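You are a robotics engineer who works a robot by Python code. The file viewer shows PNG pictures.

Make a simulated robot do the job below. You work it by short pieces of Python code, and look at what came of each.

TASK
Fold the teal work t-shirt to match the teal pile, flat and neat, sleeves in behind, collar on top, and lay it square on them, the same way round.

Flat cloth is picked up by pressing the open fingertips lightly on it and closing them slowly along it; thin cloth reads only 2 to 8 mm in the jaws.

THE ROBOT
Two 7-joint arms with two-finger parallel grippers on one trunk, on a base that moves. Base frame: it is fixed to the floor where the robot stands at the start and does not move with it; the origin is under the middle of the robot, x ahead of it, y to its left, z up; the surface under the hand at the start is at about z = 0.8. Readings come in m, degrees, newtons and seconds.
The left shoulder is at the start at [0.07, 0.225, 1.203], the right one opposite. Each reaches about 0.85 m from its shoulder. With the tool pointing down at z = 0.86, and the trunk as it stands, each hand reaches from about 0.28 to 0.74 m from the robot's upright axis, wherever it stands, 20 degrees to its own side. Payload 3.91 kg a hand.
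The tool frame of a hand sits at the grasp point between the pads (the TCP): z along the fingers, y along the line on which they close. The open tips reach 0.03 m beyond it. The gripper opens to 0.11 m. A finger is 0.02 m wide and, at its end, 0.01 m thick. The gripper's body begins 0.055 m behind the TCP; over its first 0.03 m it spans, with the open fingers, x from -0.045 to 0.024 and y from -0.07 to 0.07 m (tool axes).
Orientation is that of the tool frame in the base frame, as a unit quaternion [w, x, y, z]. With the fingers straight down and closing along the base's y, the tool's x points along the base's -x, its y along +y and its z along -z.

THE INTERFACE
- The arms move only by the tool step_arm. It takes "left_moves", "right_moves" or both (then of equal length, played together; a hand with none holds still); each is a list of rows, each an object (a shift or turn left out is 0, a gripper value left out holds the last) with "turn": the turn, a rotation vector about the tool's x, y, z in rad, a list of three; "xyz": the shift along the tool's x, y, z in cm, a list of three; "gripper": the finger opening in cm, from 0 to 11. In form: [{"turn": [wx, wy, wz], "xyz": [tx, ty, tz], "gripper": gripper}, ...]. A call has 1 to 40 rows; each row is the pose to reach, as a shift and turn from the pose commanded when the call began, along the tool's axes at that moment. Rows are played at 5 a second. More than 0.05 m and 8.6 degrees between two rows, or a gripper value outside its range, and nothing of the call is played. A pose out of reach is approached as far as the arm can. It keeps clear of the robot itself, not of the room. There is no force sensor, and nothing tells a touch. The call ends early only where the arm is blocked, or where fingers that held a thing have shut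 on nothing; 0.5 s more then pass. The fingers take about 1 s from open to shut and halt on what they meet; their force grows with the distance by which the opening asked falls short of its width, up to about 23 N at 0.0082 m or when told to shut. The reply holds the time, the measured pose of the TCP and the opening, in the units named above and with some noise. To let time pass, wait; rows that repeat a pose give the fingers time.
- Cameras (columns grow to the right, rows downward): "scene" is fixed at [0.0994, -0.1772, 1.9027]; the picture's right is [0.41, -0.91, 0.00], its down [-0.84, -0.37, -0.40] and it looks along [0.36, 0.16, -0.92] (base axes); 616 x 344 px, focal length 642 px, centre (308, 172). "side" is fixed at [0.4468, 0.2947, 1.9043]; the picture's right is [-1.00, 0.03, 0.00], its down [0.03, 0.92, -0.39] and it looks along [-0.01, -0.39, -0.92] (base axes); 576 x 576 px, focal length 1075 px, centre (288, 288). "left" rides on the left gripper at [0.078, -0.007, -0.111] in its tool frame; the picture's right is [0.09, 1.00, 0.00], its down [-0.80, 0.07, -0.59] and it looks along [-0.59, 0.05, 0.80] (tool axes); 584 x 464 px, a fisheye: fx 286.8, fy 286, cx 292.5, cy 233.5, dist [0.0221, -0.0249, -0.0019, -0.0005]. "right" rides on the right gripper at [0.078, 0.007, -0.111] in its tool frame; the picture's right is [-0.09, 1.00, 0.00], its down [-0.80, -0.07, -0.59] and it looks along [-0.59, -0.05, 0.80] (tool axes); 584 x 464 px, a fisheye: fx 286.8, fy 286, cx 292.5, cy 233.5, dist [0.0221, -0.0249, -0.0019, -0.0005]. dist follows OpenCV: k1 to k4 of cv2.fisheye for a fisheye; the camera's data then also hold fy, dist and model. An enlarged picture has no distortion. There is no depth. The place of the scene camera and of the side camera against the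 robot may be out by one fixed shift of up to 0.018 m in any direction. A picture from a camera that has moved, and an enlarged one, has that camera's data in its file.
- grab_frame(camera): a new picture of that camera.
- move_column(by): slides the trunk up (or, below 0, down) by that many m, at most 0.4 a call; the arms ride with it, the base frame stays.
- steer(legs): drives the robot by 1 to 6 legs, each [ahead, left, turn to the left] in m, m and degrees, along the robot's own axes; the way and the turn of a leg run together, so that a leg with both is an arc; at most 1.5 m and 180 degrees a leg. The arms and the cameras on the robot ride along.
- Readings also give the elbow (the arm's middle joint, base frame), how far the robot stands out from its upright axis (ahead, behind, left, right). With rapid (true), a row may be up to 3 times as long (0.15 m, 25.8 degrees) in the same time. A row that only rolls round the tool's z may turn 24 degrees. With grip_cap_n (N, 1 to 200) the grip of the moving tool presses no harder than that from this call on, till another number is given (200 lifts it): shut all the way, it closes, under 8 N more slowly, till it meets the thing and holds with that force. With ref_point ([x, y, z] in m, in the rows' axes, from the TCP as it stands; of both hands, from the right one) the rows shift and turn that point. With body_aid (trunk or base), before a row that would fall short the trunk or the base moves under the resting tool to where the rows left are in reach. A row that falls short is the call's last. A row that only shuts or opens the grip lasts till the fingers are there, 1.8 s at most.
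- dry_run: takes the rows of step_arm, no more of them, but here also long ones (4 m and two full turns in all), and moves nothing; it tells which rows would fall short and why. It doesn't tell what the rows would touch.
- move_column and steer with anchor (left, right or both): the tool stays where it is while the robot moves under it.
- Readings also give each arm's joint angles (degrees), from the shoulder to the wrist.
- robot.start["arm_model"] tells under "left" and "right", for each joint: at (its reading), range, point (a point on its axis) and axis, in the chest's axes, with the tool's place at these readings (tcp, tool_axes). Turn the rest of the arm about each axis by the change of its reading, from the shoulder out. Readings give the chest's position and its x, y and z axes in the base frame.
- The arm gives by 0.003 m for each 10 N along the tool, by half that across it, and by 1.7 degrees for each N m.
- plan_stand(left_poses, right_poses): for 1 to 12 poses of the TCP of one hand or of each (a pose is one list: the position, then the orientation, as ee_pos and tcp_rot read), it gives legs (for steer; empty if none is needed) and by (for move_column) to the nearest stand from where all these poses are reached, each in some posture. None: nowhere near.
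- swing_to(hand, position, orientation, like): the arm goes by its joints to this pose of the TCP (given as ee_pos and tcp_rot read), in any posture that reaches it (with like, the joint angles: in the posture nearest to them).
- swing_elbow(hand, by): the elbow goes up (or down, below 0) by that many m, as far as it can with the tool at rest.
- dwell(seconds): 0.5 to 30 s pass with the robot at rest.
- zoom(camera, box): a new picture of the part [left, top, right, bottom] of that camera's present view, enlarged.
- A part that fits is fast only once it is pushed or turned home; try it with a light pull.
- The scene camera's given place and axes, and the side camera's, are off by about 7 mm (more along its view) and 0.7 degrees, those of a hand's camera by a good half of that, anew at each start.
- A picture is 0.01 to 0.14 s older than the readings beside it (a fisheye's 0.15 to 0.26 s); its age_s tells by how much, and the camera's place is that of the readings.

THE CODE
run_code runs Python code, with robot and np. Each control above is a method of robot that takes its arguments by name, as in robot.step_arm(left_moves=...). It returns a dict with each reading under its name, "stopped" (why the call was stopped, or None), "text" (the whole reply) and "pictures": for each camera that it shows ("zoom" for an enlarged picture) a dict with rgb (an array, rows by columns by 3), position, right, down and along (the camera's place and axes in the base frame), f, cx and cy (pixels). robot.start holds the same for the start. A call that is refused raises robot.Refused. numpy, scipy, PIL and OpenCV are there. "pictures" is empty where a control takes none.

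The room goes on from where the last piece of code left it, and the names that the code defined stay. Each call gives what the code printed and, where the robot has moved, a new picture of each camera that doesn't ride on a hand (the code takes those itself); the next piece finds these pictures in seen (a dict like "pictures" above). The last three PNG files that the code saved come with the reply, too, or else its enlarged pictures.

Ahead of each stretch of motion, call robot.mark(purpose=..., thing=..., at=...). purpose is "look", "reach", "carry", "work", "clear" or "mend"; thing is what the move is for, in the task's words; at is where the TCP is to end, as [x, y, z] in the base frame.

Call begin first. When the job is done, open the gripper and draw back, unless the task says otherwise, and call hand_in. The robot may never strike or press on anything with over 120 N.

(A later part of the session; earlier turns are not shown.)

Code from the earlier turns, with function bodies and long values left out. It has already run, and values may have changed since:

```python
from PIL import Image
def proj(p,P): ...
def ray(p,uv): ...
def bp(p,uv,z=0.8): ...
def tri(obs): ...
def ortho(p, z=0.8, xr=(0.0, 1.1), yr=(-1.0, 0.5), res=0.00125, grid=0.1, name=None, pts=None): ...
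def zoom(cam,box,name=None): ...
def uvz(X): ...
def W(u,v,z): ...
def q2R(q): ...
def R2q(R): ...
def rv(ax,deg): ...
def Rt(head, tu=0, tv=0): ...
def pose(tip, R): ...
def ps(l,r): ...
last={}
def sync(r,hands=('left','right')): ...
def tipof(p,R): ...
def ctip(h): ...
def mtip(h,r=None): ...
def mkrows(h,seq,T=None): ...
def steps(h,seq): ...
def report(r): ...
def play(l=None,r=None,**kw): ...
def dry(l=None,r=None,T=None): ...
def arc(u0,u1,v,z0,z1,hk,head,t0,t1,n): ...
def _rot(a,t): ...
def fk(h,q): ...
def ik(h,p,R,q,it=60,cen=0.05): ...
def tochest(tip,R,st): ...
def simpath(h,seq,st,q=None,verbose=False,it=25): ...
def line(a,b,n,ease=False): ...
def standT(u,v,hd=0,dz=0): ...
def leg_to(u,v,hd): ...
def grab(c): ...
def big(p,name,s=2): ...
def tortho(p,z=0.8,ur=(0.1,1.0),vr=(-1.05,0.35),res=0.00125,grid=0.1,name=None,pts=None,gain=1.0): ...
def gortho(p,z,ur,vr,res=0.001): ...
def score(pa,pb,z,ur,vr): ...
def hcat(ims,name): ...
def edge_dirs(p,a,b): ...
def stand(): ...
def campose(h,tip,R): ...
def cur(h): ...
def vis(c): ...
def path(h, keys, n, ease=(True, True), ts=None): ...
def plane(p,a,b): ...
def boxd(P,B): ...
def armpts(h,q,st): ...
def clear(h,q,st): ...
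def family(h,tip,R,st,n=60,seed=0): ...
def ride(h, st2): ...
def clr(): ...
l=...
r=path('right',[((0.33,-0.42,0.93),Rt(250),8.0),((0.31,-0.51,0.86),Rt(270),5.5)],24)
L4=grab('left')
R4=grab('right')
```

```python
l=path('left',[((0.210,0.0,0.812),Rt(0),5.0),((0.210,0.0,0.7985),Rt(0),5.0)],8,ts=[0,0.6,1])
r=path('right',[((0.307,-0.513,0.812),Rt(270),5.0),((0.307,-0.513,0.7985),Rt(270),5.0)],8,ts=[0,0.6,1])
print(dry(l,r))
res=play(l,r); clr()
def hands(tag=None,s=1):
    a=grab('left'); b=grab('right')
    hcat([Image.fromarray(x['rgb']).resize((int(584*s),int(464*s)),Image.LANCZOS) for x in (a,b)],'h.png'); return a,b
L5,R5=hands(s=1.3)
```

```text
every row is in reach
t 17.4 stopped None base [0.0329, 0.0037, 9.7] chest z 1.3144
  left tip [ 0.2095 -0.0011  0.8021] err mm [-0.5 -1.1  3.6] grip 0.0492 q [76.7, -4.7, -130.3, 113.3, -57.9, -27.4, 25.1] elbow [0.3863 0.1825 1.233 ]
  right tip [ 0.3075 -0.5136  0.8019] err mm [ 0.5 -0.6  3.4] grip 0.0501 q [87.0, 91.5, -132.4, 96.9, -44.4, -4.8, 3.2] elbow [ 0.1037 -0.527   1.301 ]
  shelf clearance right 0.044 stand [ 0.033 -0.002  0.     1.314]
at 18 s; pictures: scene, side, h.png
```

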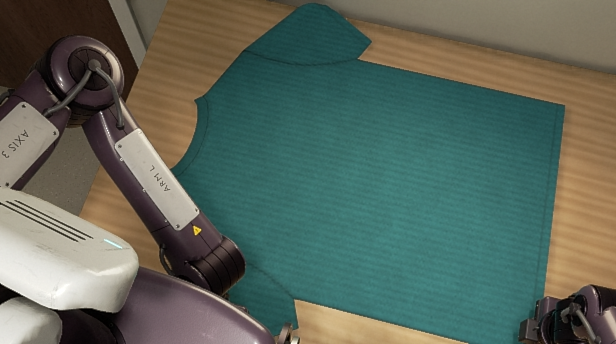

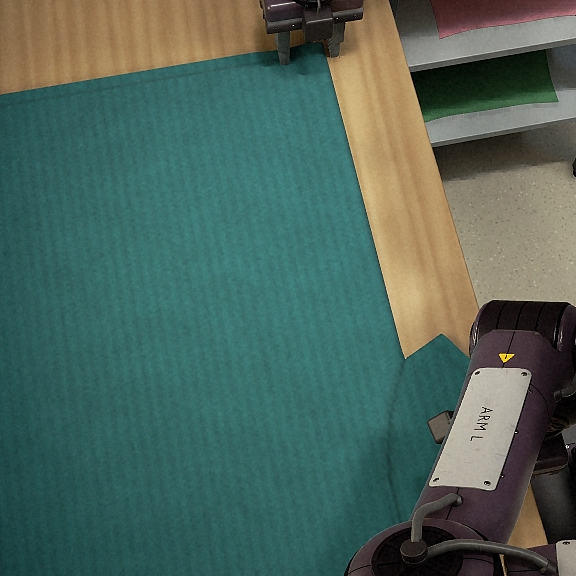

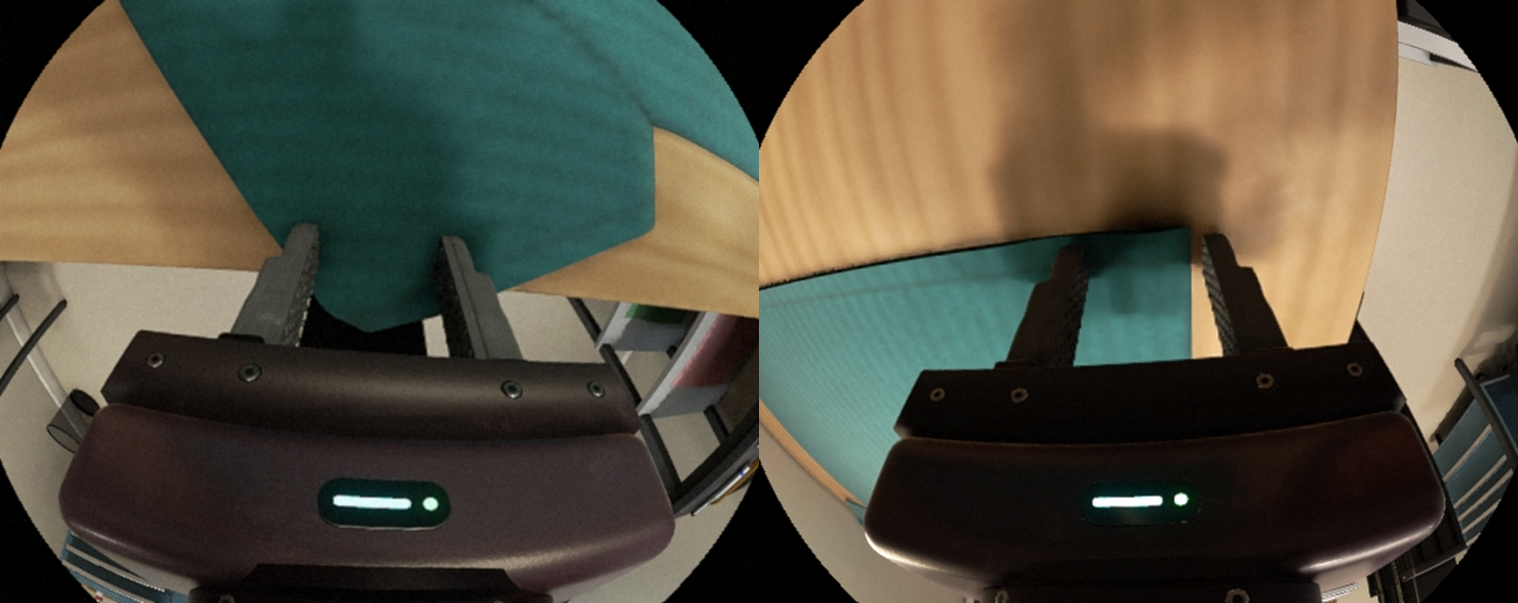

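```python
def pinch(h,g0,shift,z,n=8,gend=0.0):
    p,R,_=cur(h); out=[]
    gs=list(np.linspace(g0,1.2,n)[1:])+[gend]
    for i,g in enumerate(gs):
        f=min(1,(g0-max(g,0.5))/(g0-0.5))
        out.append((np.array([p[0]+shift[0]*f,p[1]+shift[1]*f,z if np.isscalar(z) else z[0]+(z[1]-z[0])*f]),R,float(g)))
    return out
l=pinch('left',5.0,(0,0),0.8002); r=pinch('right',5.0,(0.021,0),0.8002)
res=play(l,r)
L6,R6=hands(s=1.3)
```

```text
t 19.8 stopped None base [0.0329, 0.0037, 9.7] chest z 1.3139
  left tip [ 0.2096 -0.002   0.8022] err mm [-0.4 -2.   2. ] grip 0.0042 q [76.7, -4.5, -130.1, 113.4, -57.8, -27.3, 25.1] elbow [0.3864 0.1835 1.233 ]
  right tip [ 0.3272 -0.5136  0.8022] err mm [-0.8 -0.6  2. ] grip 0.0045 q [86.8, 88.1, -131.5, 94.5, -45.0, -3.3, 5.1] elbow [ 0.1211 -0.5259  1.299 ]
at 21 s; pictures: scene, side, h.png
```

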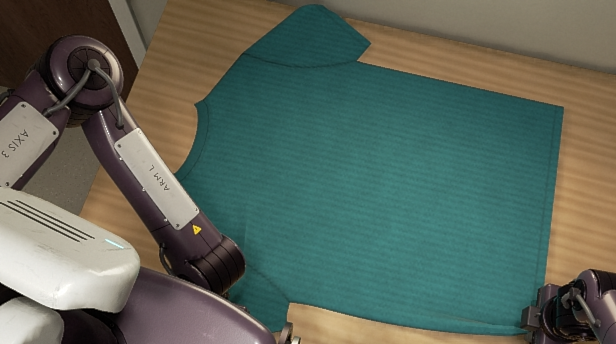

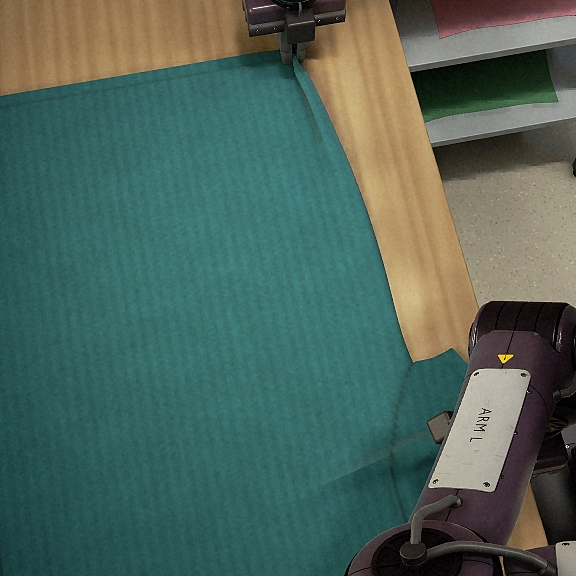

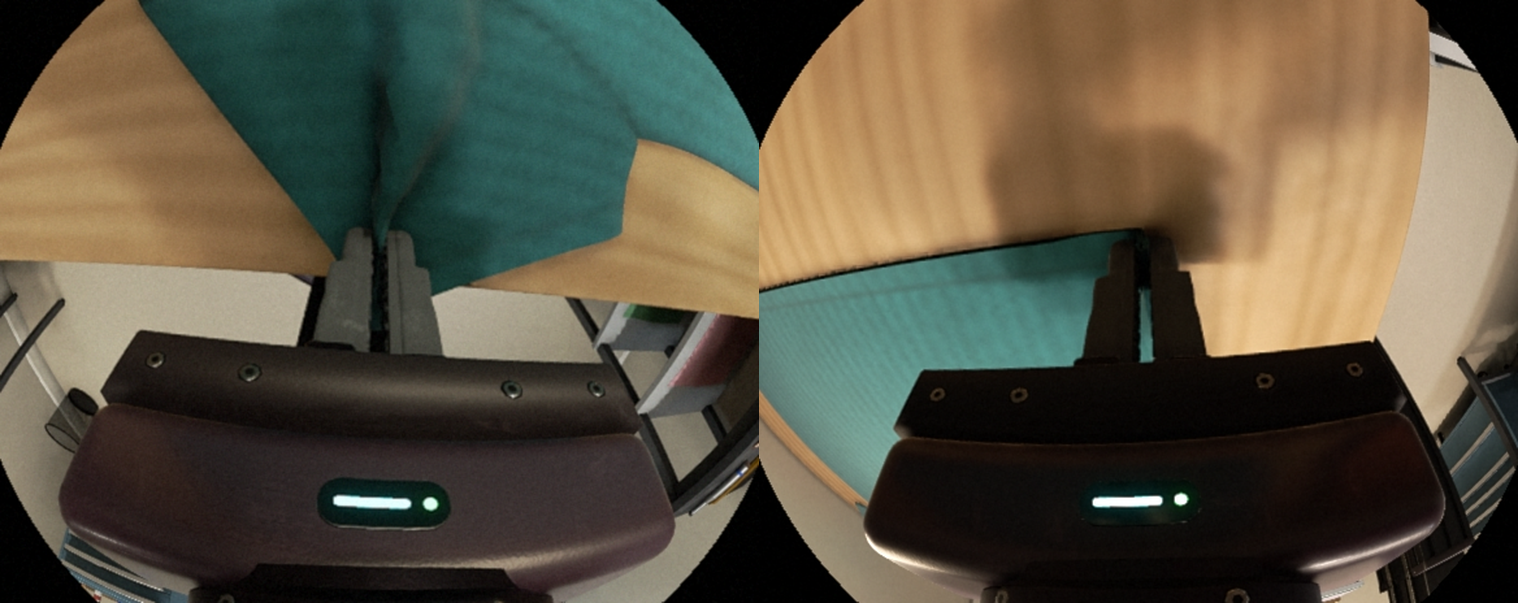

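```python
def foldarc(p0,p1,hk,a0,a1,n,Rf,ease=(True,True)):
    p0=np.array(p0,float); p1=np.array(p1,float); Rr=np.linalg.norm((p1-p0)[:2])/2
    x=(np.arange(n)+0.5)/n; w=np.ones(n); rr=min(0.3,2.5/n)
    if ease[0]: w=np.minimum(w,0.15+x/rr)
    if ease[1]: w=np.minimum(w,0.1+(1-x)/rr)
    out=[]
    for t in a0+(a1-a0)*np.cumsum(w)/w.sum():
        a=np.pi*t; s=0.65*(1-np.cos(a))/2+0.35*t
        p=p0+(p1-p0)*s; p[2]+=hk*Rr*np.sin(a)
        out.append((p,Rf(t),None))
    return out
robot.mark(purpose='work',thing='teal work t-shirt: fold the near side and sleeve in over the back',at=[float(a) for a in W(0.565,-0.012,0.845)])
l=foldarc(ctip('left')+[0,0,0.002],(0.565,-0.012,0.815),0.85,0,0.88,20,lambda t:Rt(0))
r=foldarc(ctip('right')+[0,0,0.002],(0.458,-0.513,0.815),0.85,0,0.88,20,lambda t:Rt(270))
print(steps('left',l),steps('right',r),dry(l,r))
res=play(l,r); clr()
L7,R7=hands(s=1.3)
S=grab('scene'); D_=grab('side')
tortho(S,0.802,(0.15,0.95),(-0.65,0.3),0.001,0.05,'a.png')
```

```text
(np.float64(0.02530148791620592), np.float64(0.0)) (np.float64(0.009540371496334105), np.float64(1.3127039450885785e-14)) every row is in reach
t 26.7 stopped None base [0.0329, 0.0037, 9.7] chest z 1.3139
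  left tip [ 0.5417 -0.0127  0.8697] err mm [-0.3 -1.5 -0. ] grip 0.0042 q [90.0, -0.4, -122.4, 68.1, -59.3, 11.3, -18.0] elbow [0.4    0.2035 1.303 ]
  right tip [ 0.4498 -0.5135  0.834 ] err mm [ 0.3 -0.5 -0.5] grip 0.0042 q [82.1, 72.0, -116.8, 78.1, -55.3, 4.2, 8.0] elbow [ 0.2045 -0.5067  1.29  ]
  shelf clearance right 0.059 stand [ 0.033 -0.002  0.     1.314]
at 27 s; pictures: scene, side, h.png, a.png
```

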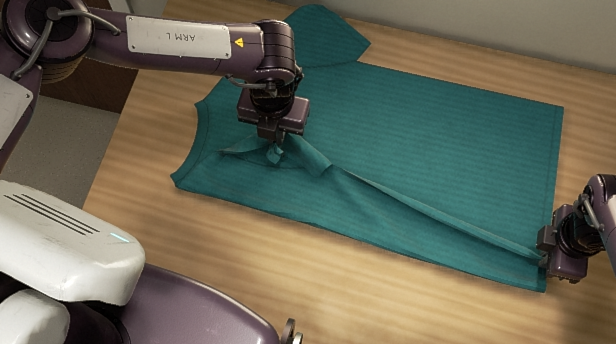

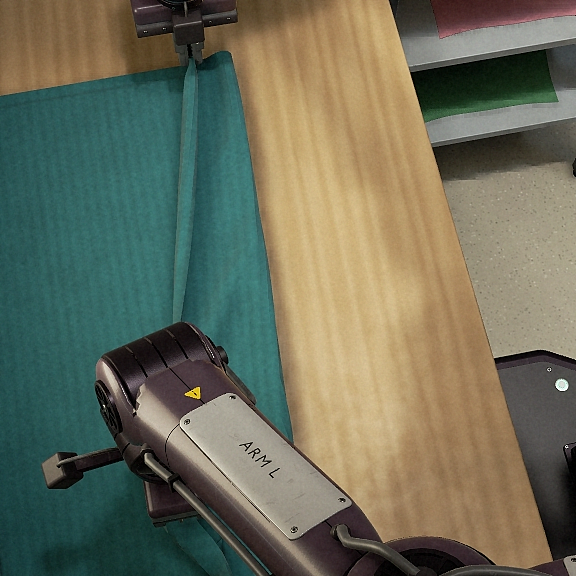

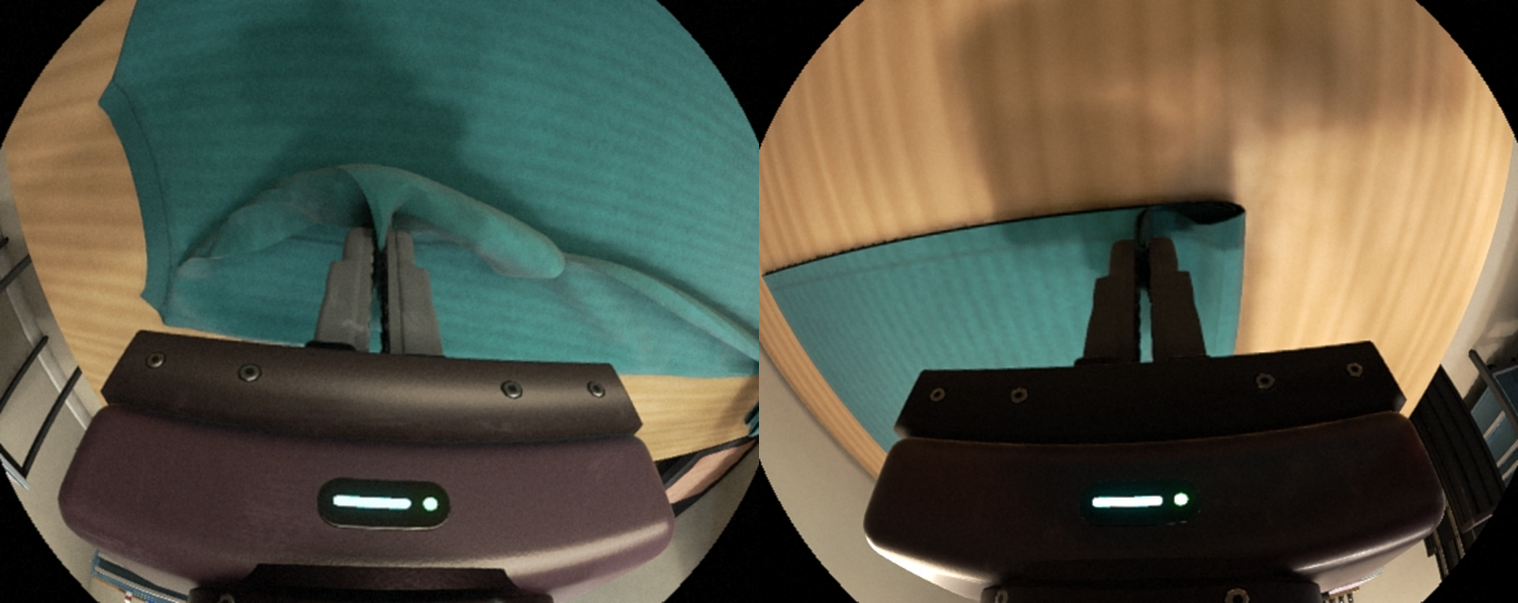

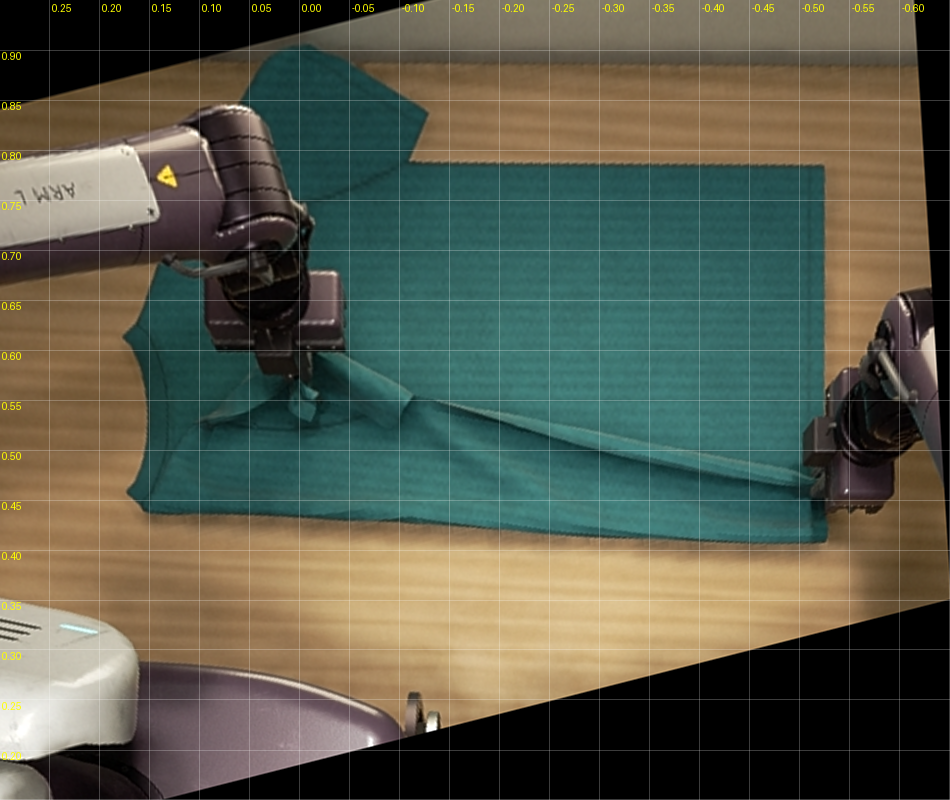

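```python
robot.mark(purpose='mend',thing='teal work t-shirt: raise the near flap to bring its fold line back out',at=[float(a) for a in W(0.355,-0.012,0.99)])
l=path('left',[((0.46,-0.012,0.95),Rt(0),None),((0.40,-0.012,0.975),Rt(0),None),((0.352,-0.012,0.96),Rt(0),None)],13,ts=[0,0.5,0.78,1])
r=path('right',[((0.42,-0.513,0.858),Rt(270),None),((0.395,-0.513,0.868),Rt(270),None),((0.378,-0.513,0.862),Rt(270),None)],13,ts=[0,0.5,0.78,1])
print(steps('left',l),steps('right',r),dry(l,r))
res=play(l,r); clr()
L8,R8=hands(s=1.3)
S=grab('scene')
tortho(S,0.802,(0.15,0.95),(-0.65,0.3),0.001,0.05,'a.png')
```

```text
(np.float64(0.021916219837492545), np.float64(0.0)) (np.float64(0.009221849404037915), np.float64(1.3127039450885785e-14)) every row is in reach
t 30.1 stopped None base [0.033, 0.0037, 9.7] chest z 1.3133
  left tip [ 0.3522 -0.0133  0.9597] err mm [ 0.2 -1.3 -0.3] grip 0.0042 q [99.1, 9.5, -109.7, 115.8, -69.7, 0.1, 15.1] elbow [0.3964 0.2538 1.354 ]
  right tip [ 0.3779 -0.5139  0.8614] err mm [-0.1 -0.9 -0.6] grip 0.0042 q [84.7, 87.8, -114.8, 94.3, -59.5, -2.4, 5.9] elbow [ 0.1262 -0.5258  1.302 ]
  shelf clearance right 0.049 stand [ 0.033 -0.002  0.     1.313]
at 31 s; pictures: scene, side, h.png, a.png
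```

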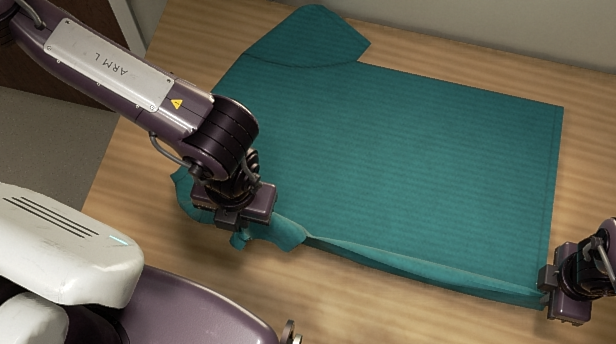

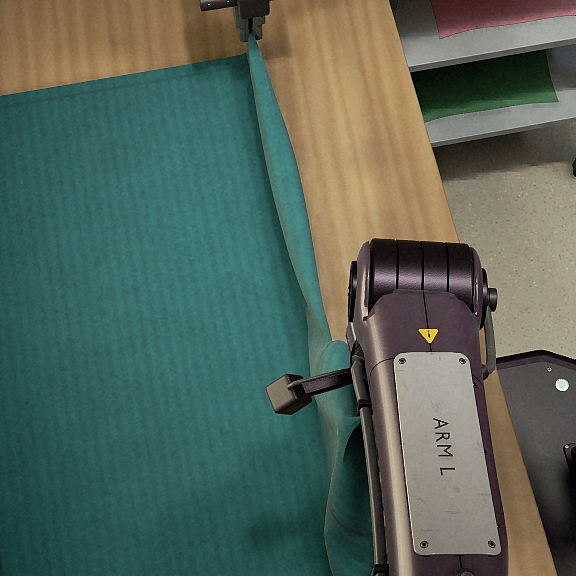

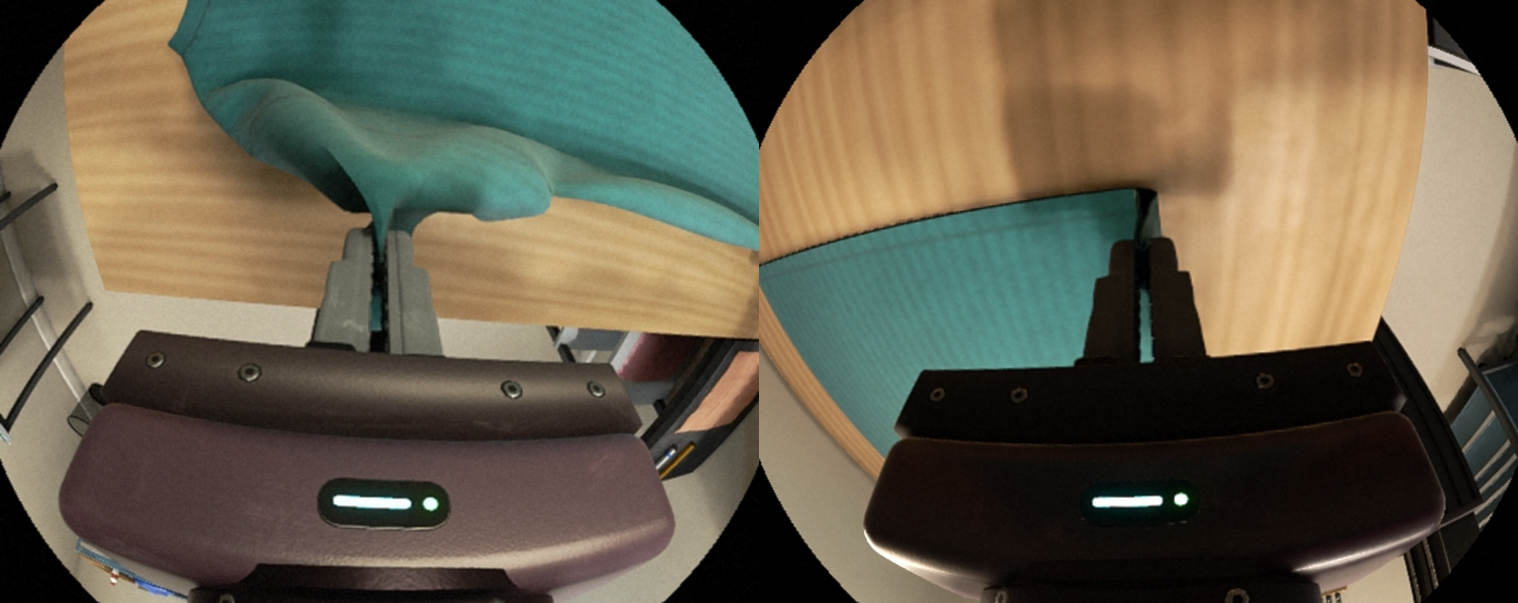

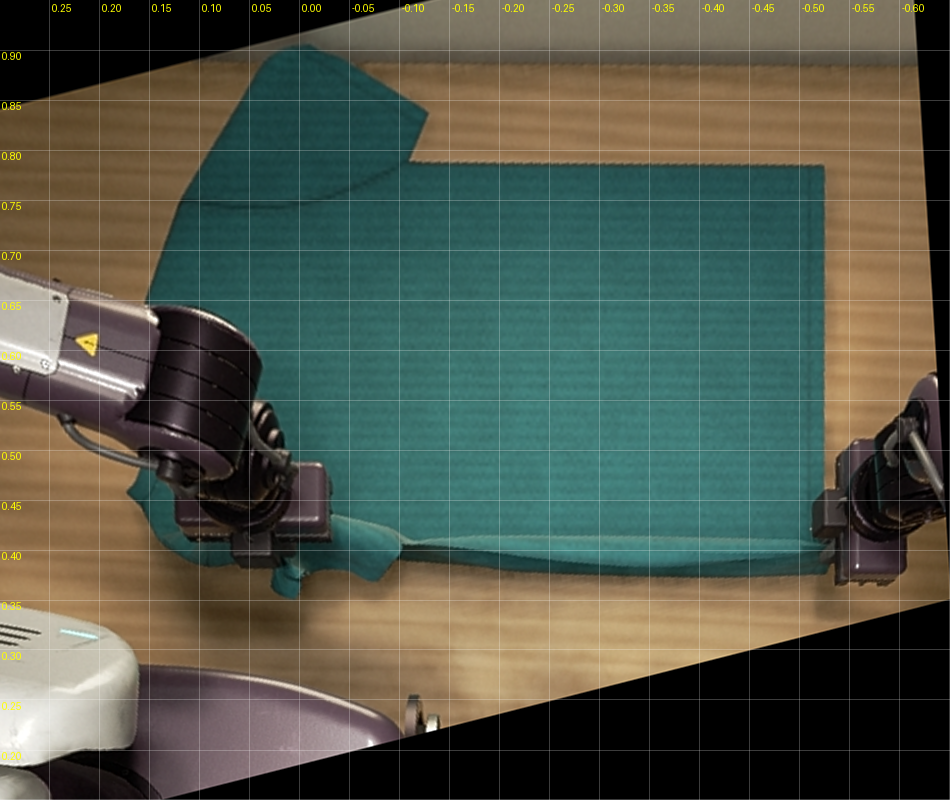

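```python
robot.mark(purpose='work',thing='teal work t-shirt: lay the near side and sleeve down on the back',at=[float(a) for a in W(0.52,-0.012,0.85)])
l=path('left',[((0.385,-0.012,0.952),Rt(0),None),((0.45,-0.010,0.889),Rt(0),None),((0.517,-0.008,0.822),Rt(0),None)],14,ts=[0,0.16,0.57,1])
r=path('right',[((0.40,-0.513,0.860),Rt(270),None),((0.423,-0.513,0.838),Rt(270),None),((0.447,-0.513,0.814),Rt(270),None)],14,ts=[0,0.2,0.58,1])
print(steps('left',l),steps('right',r),dry(l,r))
res=play(l,r); clr()
L9,R9=hands(s=1.3)
S=grab('scene')
tortho(S,0.808,(0.15,0.95),(-0.65,0.3),0.001,0.05,'a.png')
```

```text
(np.float64(0.019385359534387983), np.float64(0.0)) (np.float64(0.008671603384438823), np.float64(1.1300248573899564e-14)) every row is in reach
t 33.8 stopped None base [0.0329, 0.0037, 9.7] chest z 1.3136
  left tip [ 0.5166 -0.0093  0.8217] err mm [-0.4 -1.3 -0.3] grip 0.0042 q [84.7, -0.2, -124.3, 68.8, -55.7, 6.4, -16.9] elbow [0.3972 0.205  1.275 ]
  right tip [ 0.4474 -0.514   0.8131] err mm [ 0.4 -1.  -0.9] grip 0.0042 q [79.8, 70.1, -118.5, 76.0, -51.6, 5.1, 8.6] elbow [ 0.2123 -0.503   1.283 ]
  shelf clearance right 0.061 stand [ 0.033 -0.002  0.     1.314]
at 34 s; pictures: scene, side, h.png, a.png
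```

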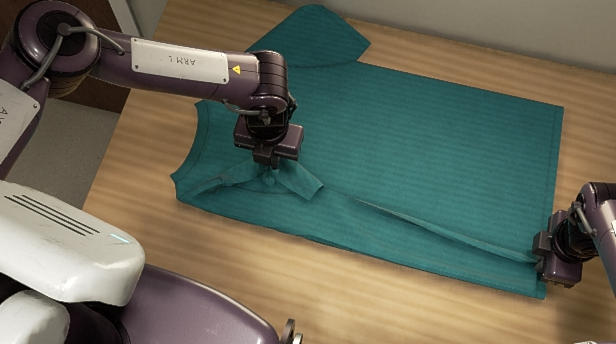

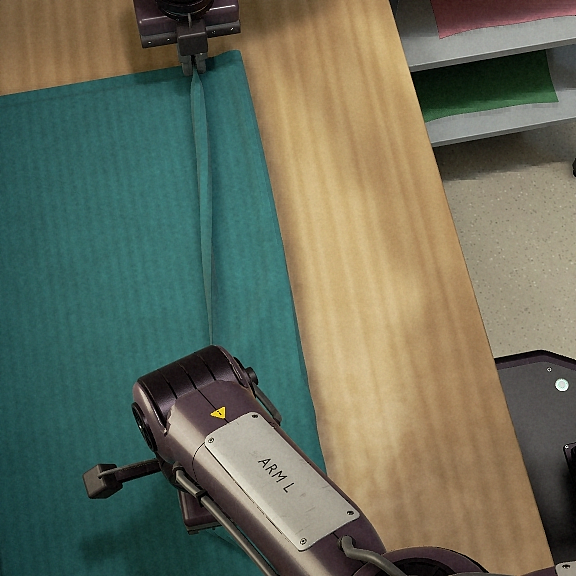

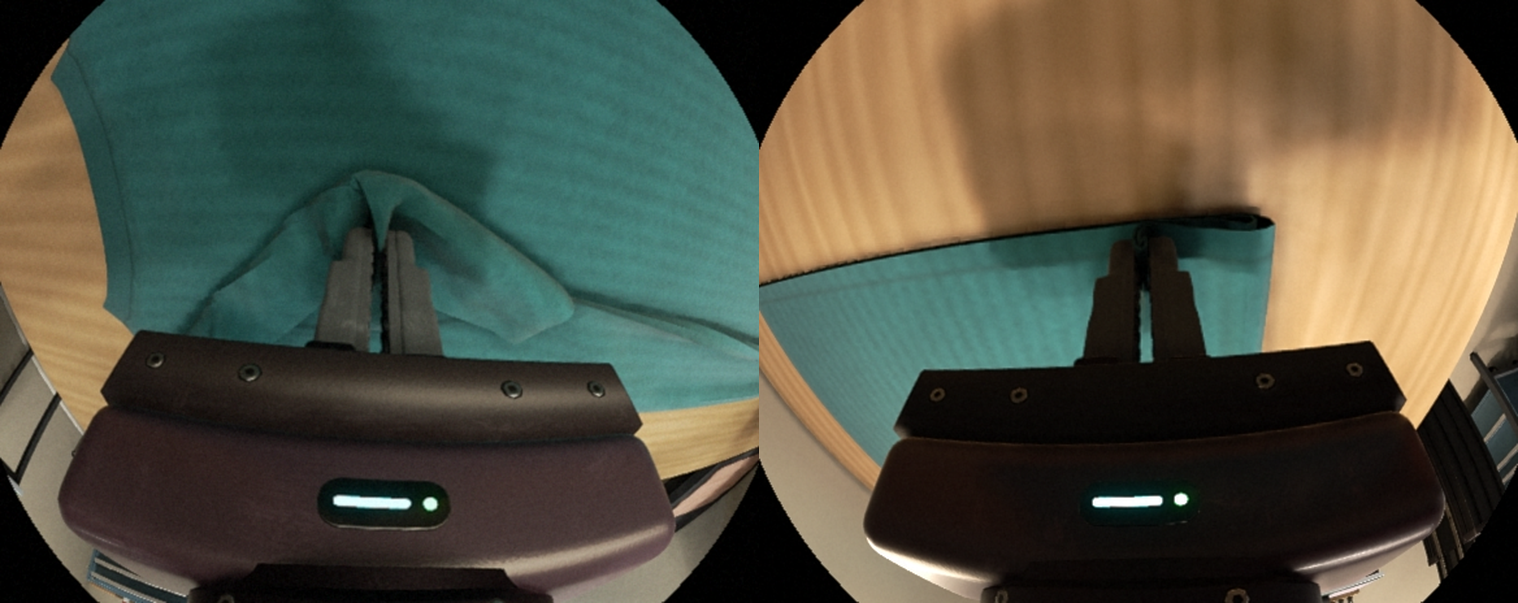

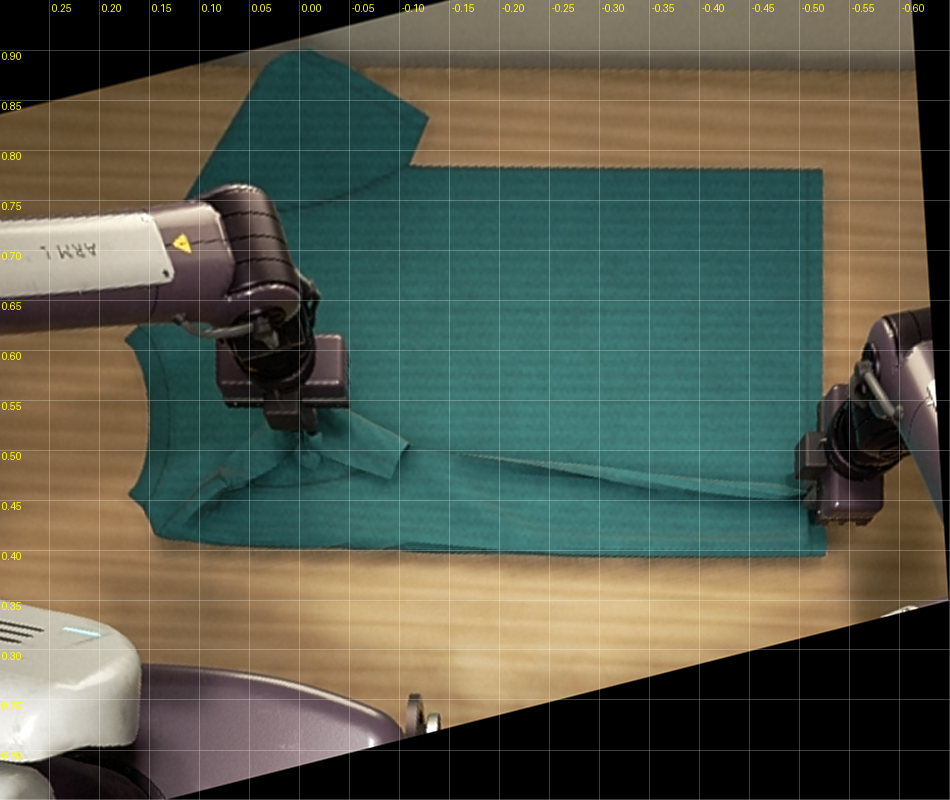

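```python
robot.mark(purpose='clear',thing='teal work t-shirt: let go of the near flap, brushing its edge flat',at=[float(a) for a in W(0.57,-0.008,0.92)])
pl=ctip('left'); pr=ctip('right')
l=[((0.519,-0.008,0.816),Rt(0),1.5),((0.520,-0.008,0.814),Rt(0),3.0),((0.521,-0.008,0.814),Rt(0),4.5),((0.523,-0.008,0.816),Rt(0),5.0),((0.527,-0.008,0.822),Rt(0),5.0),((0.533,-0.008,0.833),Rt(0,2),5.0),((0.542,-0.008,0.848),Rt(0,5),5.0),((0.553,-0.008,0.865),Rt(0,8),5.0),((0.565,-0.008,0.88),Rt(0,11),5.0),((0.575,-0.008,0.89),Rt(0,14),5.0),((0.58,-0.008,0.895),Rt(0,15),5.0)]
r=[((0.451,-0.513,0.812),Rt(270),1.5),((0.458,-0.513,0.811),Rt(270),3.0),((0.468,-0.513,0.811),Rt(270),4.2),((0.481,-0.513,0.811),Rt(270),5.0),((0.495,-0.513,0.811),Rt(270),5.0),((0.509,-0.513,0.811),Rt(270),5.0),((0.523,-0.513,0.812),Rt(270,1),5.0),((0.536,-0.513,0.818),Rt(270,3),5.0),((0.549,-0.513,0.835),Rt(270,6),5.0),((0.559,-0.513,0.858),Rt(270,9),5.0),((0.563,-0.513,0.87),Rt(270,10),5.0)]
print(steps('left',l),steps('right',r),dry(l,r))
res=play(l,r); clr()
L10,R10=hands(s=1.3)
S=grab('scene')
tortho(S,0.808,(0.15,0.95),(-0.65,0.3),0.001,0.05,'a.png')
```

```text
(np.float64(0.01928964020100944), np.float64(3.0000000000000018)) (np.float64(0.024308289343170517), np.float64(3.0000000000000013)) every row is in reach
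t 36.4 stopped None base [0.0329, 0.0037, 9.7] chest z 1.3134
  left tip [ 0.5799 -0.0091  0.8951] err mm [-0.1 -1.1  0.1] grip 0.0495 q [94.4, 2.6, -123.2, 77.4, -55.0, -3.7, -12.9] elbow [0.4007 0.2196 1.326 ]
  right tip [ 0.5631 -0.5142  0.8696] err mm [ 0.1 -1.2 -0.4] grip 0.0501 q [83.7, 62.7, -112.8, 65.4, -52.4, 7.4, 6.8] elbow [ 0.2498 -0.485   1.289 ]
  shelf clearance right 0.073 stand [ 0.033 -0.002  0.     1.313]
at 36 s; pictures: scene, side, h.png, a.png
```

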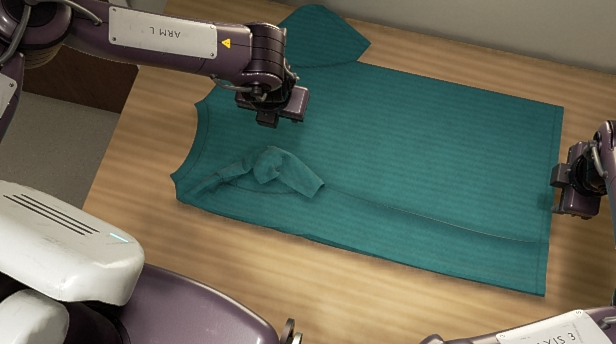

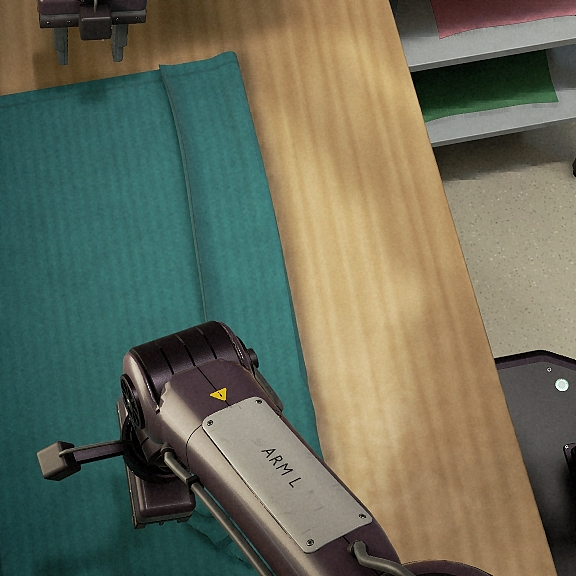

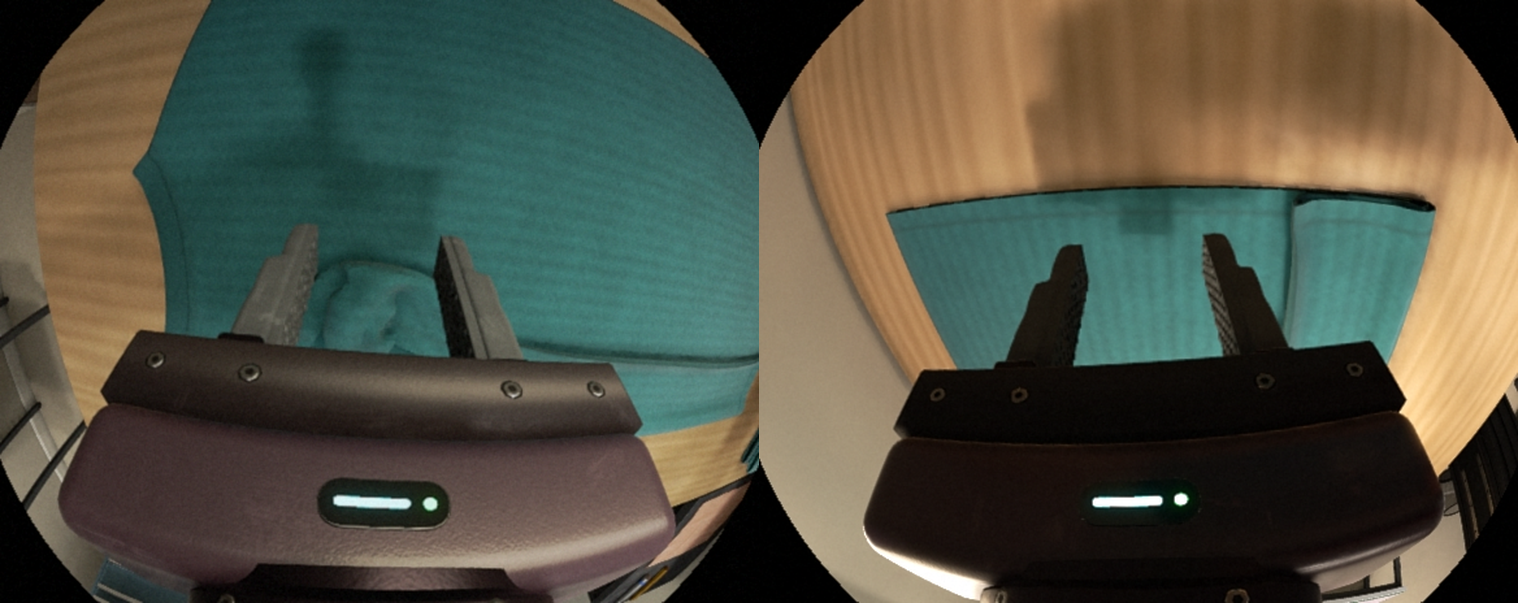

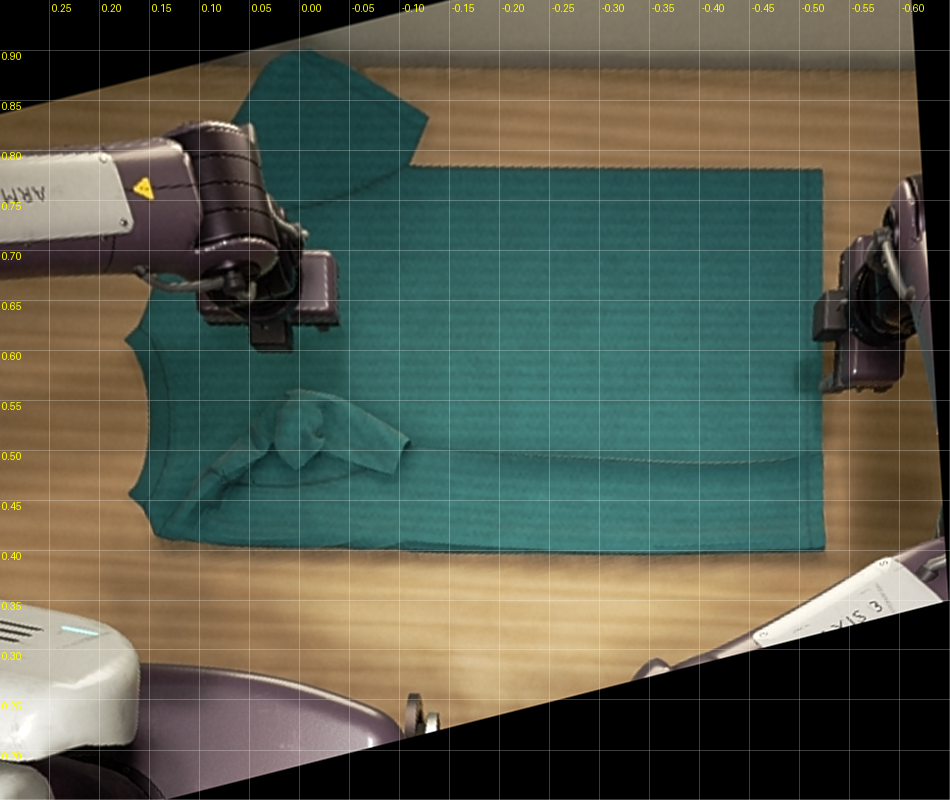

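```python
zs1=zoom('scene',[170,110,350,230],'a.png')
zs2=zoom('left',[190,150,420,290],'b.png')
zs3=zoom('side',[150,400,326,576],'c.png')
```

```text
at 36 s; pictures: a.png, b.png, c.png
```

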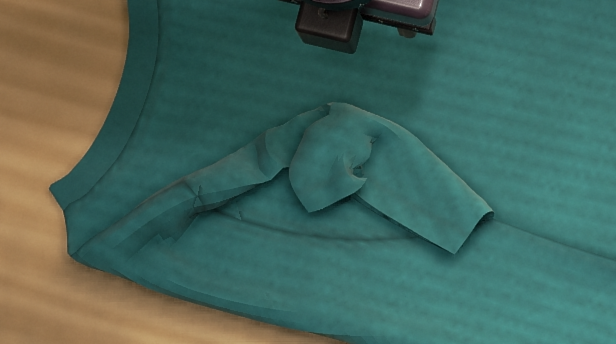

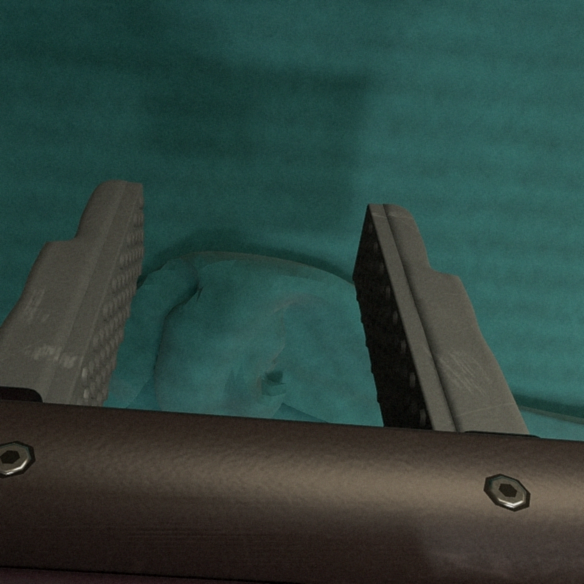

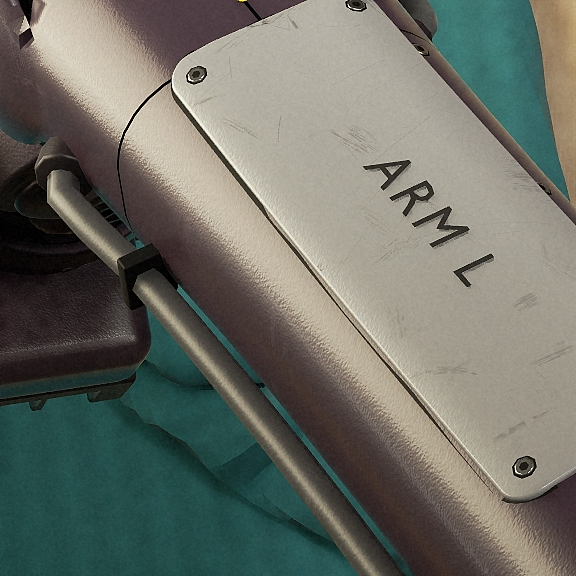

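```python
robot.mark(purpose='mend',thing='teal work t-shirt: reach the bunched tip of the near sleeve',at=[float(a) for a in W(0.488,0.0,0.84)])
l=path('left',[((0.52,-0.003,0.868),Rt(0,5),5.0),((0.49,0.0,0.84),Rt(0),5.0)],8)
print(steps('left',l),dry(l,None))
res=play(l,None)
L11=grab('left'); z11=zoom('left',[190,90,420,290],'b.png')
tortho(L11,0.815,(0.38,0.62),(-0.16,0.16),0.0004,0.02,'a.png',gain=1.4)
```

```text
(np.float64(0.016417210662584794), np.float64(2.632814012710767)) every row is in reach
t 38.4 stopped None base [0.033, 0.0037, 9.7] chest z 1.3164
  left tip [ 0.49   -0.0009  0.8398] err mm [ 0.  -0.9 -0.2] grip 0.0495 q [87.6, 3.8, -123.5, 79.3, -56.2, 3.3, -12.4] elbow [0.3998 0.2259 1.293 ]
  right tip [ 0.5634 -0.514   0.8692] err mm [ 0.4 -1.  -0.8] grip 0.0501 q [83.2, 62.4, -112.9, 65.0, -51.9, 7.6, 6.8] elbow [ 0.251  -0.4842  1.291 ]
at 38 s; pictures: scene, side, b.png, a.png
```

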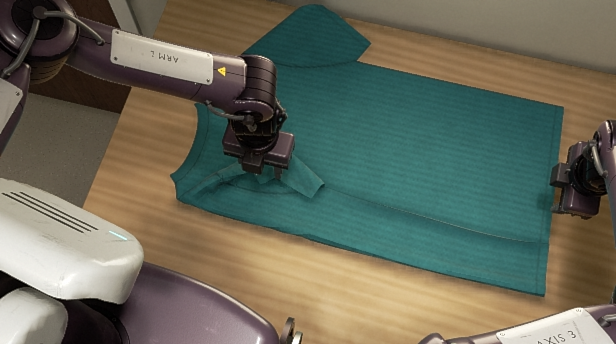

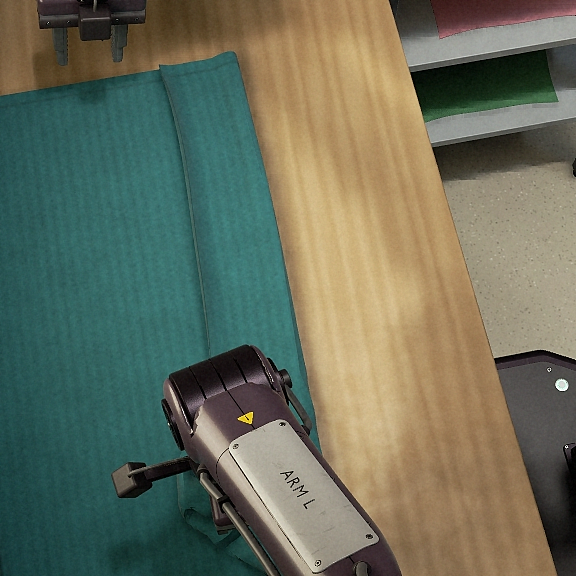

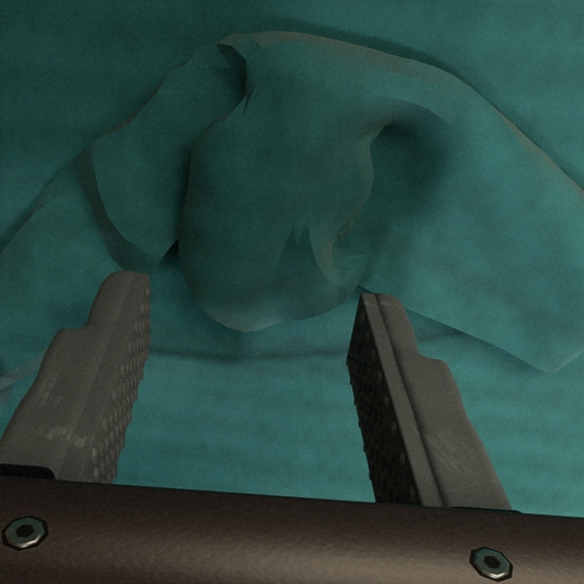

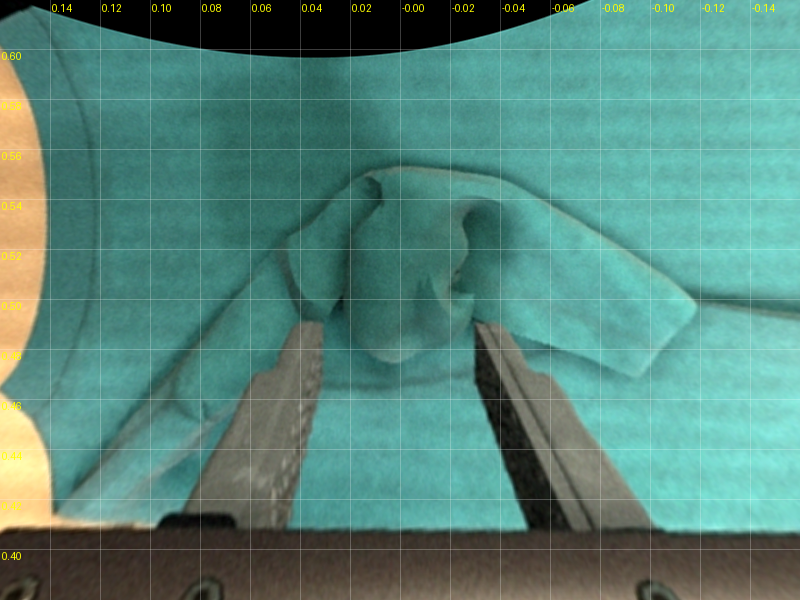

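```python
l=path('left',[((0.487,-0.001,0.809),Rt(0),None)],5)
p=np.array([0.487,-0.001,0.809])
l+=[(p,Rt(0),g) for g in (4.0,3.0,2.0,1.2,0.0)]
res=play(l,None)
L12=grab('left'); z12=zoom('left',[190,90,420,290],'b.png')
```

```text
t 43.0 stopped None base [0.033, 0.0037, 9.7] chest z 1.3164
  left tip [ 0.4871 -0.0023  0.8094] err mm [ 0.1 -1.3  0.4] grip 0.0036 q [83.7, 1.8, -125.2, 74.7, -54.3, 2.6, -14.0] elbow [0.3969 0.2152 1.272 ]
  right tip [ 0.5633 -0.5141  0.8694] err mm [ 0.3 -1.1 -0.6] grip 0.0501 q [83.2, 62.4, -112.9, 65.0, -51.9, 7.6, 6.8] elbow [ 0.251  -0.4842  1.291 ]
at 43 s; pictures: scene, side, b.png
```

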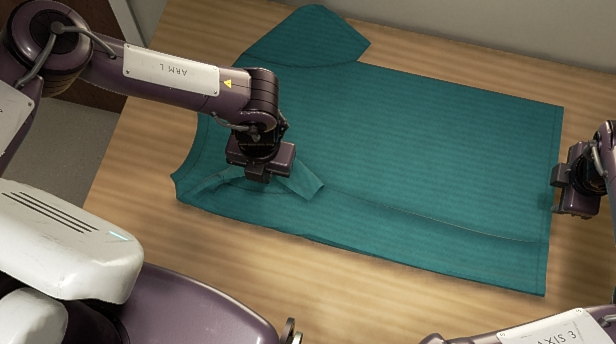

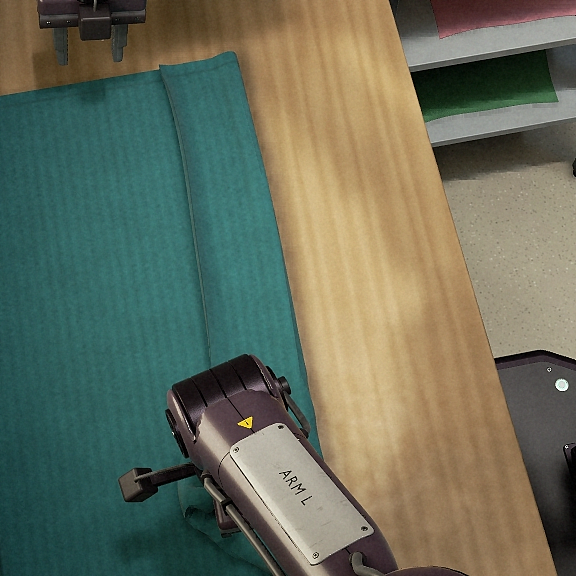

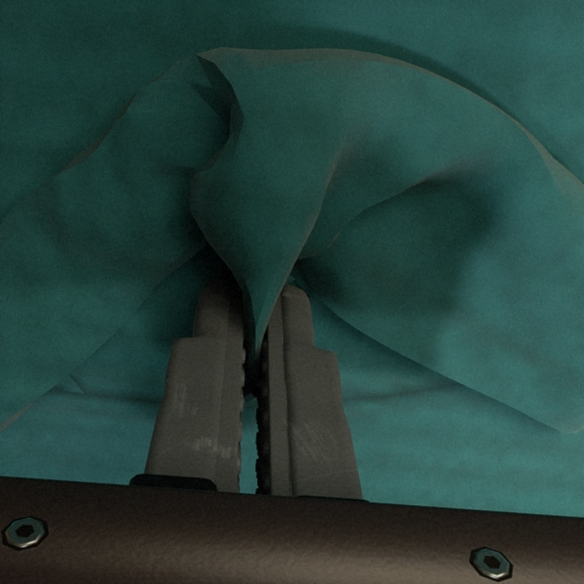

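```python
robot.mark(purpose='mend',thing='teal work t-shirt: draw the near sleeve flat on the flap',at=[float(a) for a in W(0.432,0.025,0.845)])
l=path('left',[((0.462,0.011,0.826),Rt(0),None),((0.432,0.025,0.815),Rt(0),None)],8)
res=play(l,None)
L13=grab('left'); z13=zoom('left',[150,40,460,290],'b.png')
tortho(L13,0.812,(0.36,0.62),(-0.16,0.18),0.0004,0.02,'a.png',gain=1.4)
```

```text
t 45.1 stopped None base [0.033, 0.0037, 9.7] chest z 1.3164
  left tip [0.4319 0.0244 0.8149] err mm [-0.1 -0.6 -0.1] grip 0.0036 q [84.9, 9.3, -124.9, 90.6, -54.5, -5.4, -8.5] elbow [0.3966 0.2548 1.279 ]
  right tip [ 0.5633 -0.5142  0.8693] err mm [ 0.3 -1.2 -0.7] grip 0.0501 q [83.2, 62.4, -112.9, 64.9, -51.9, 7.6, 6.8] elbow [ 0.251  -0.4842  1.2901]
at 46 s; pictures: scene, side, b.png, a.png
```

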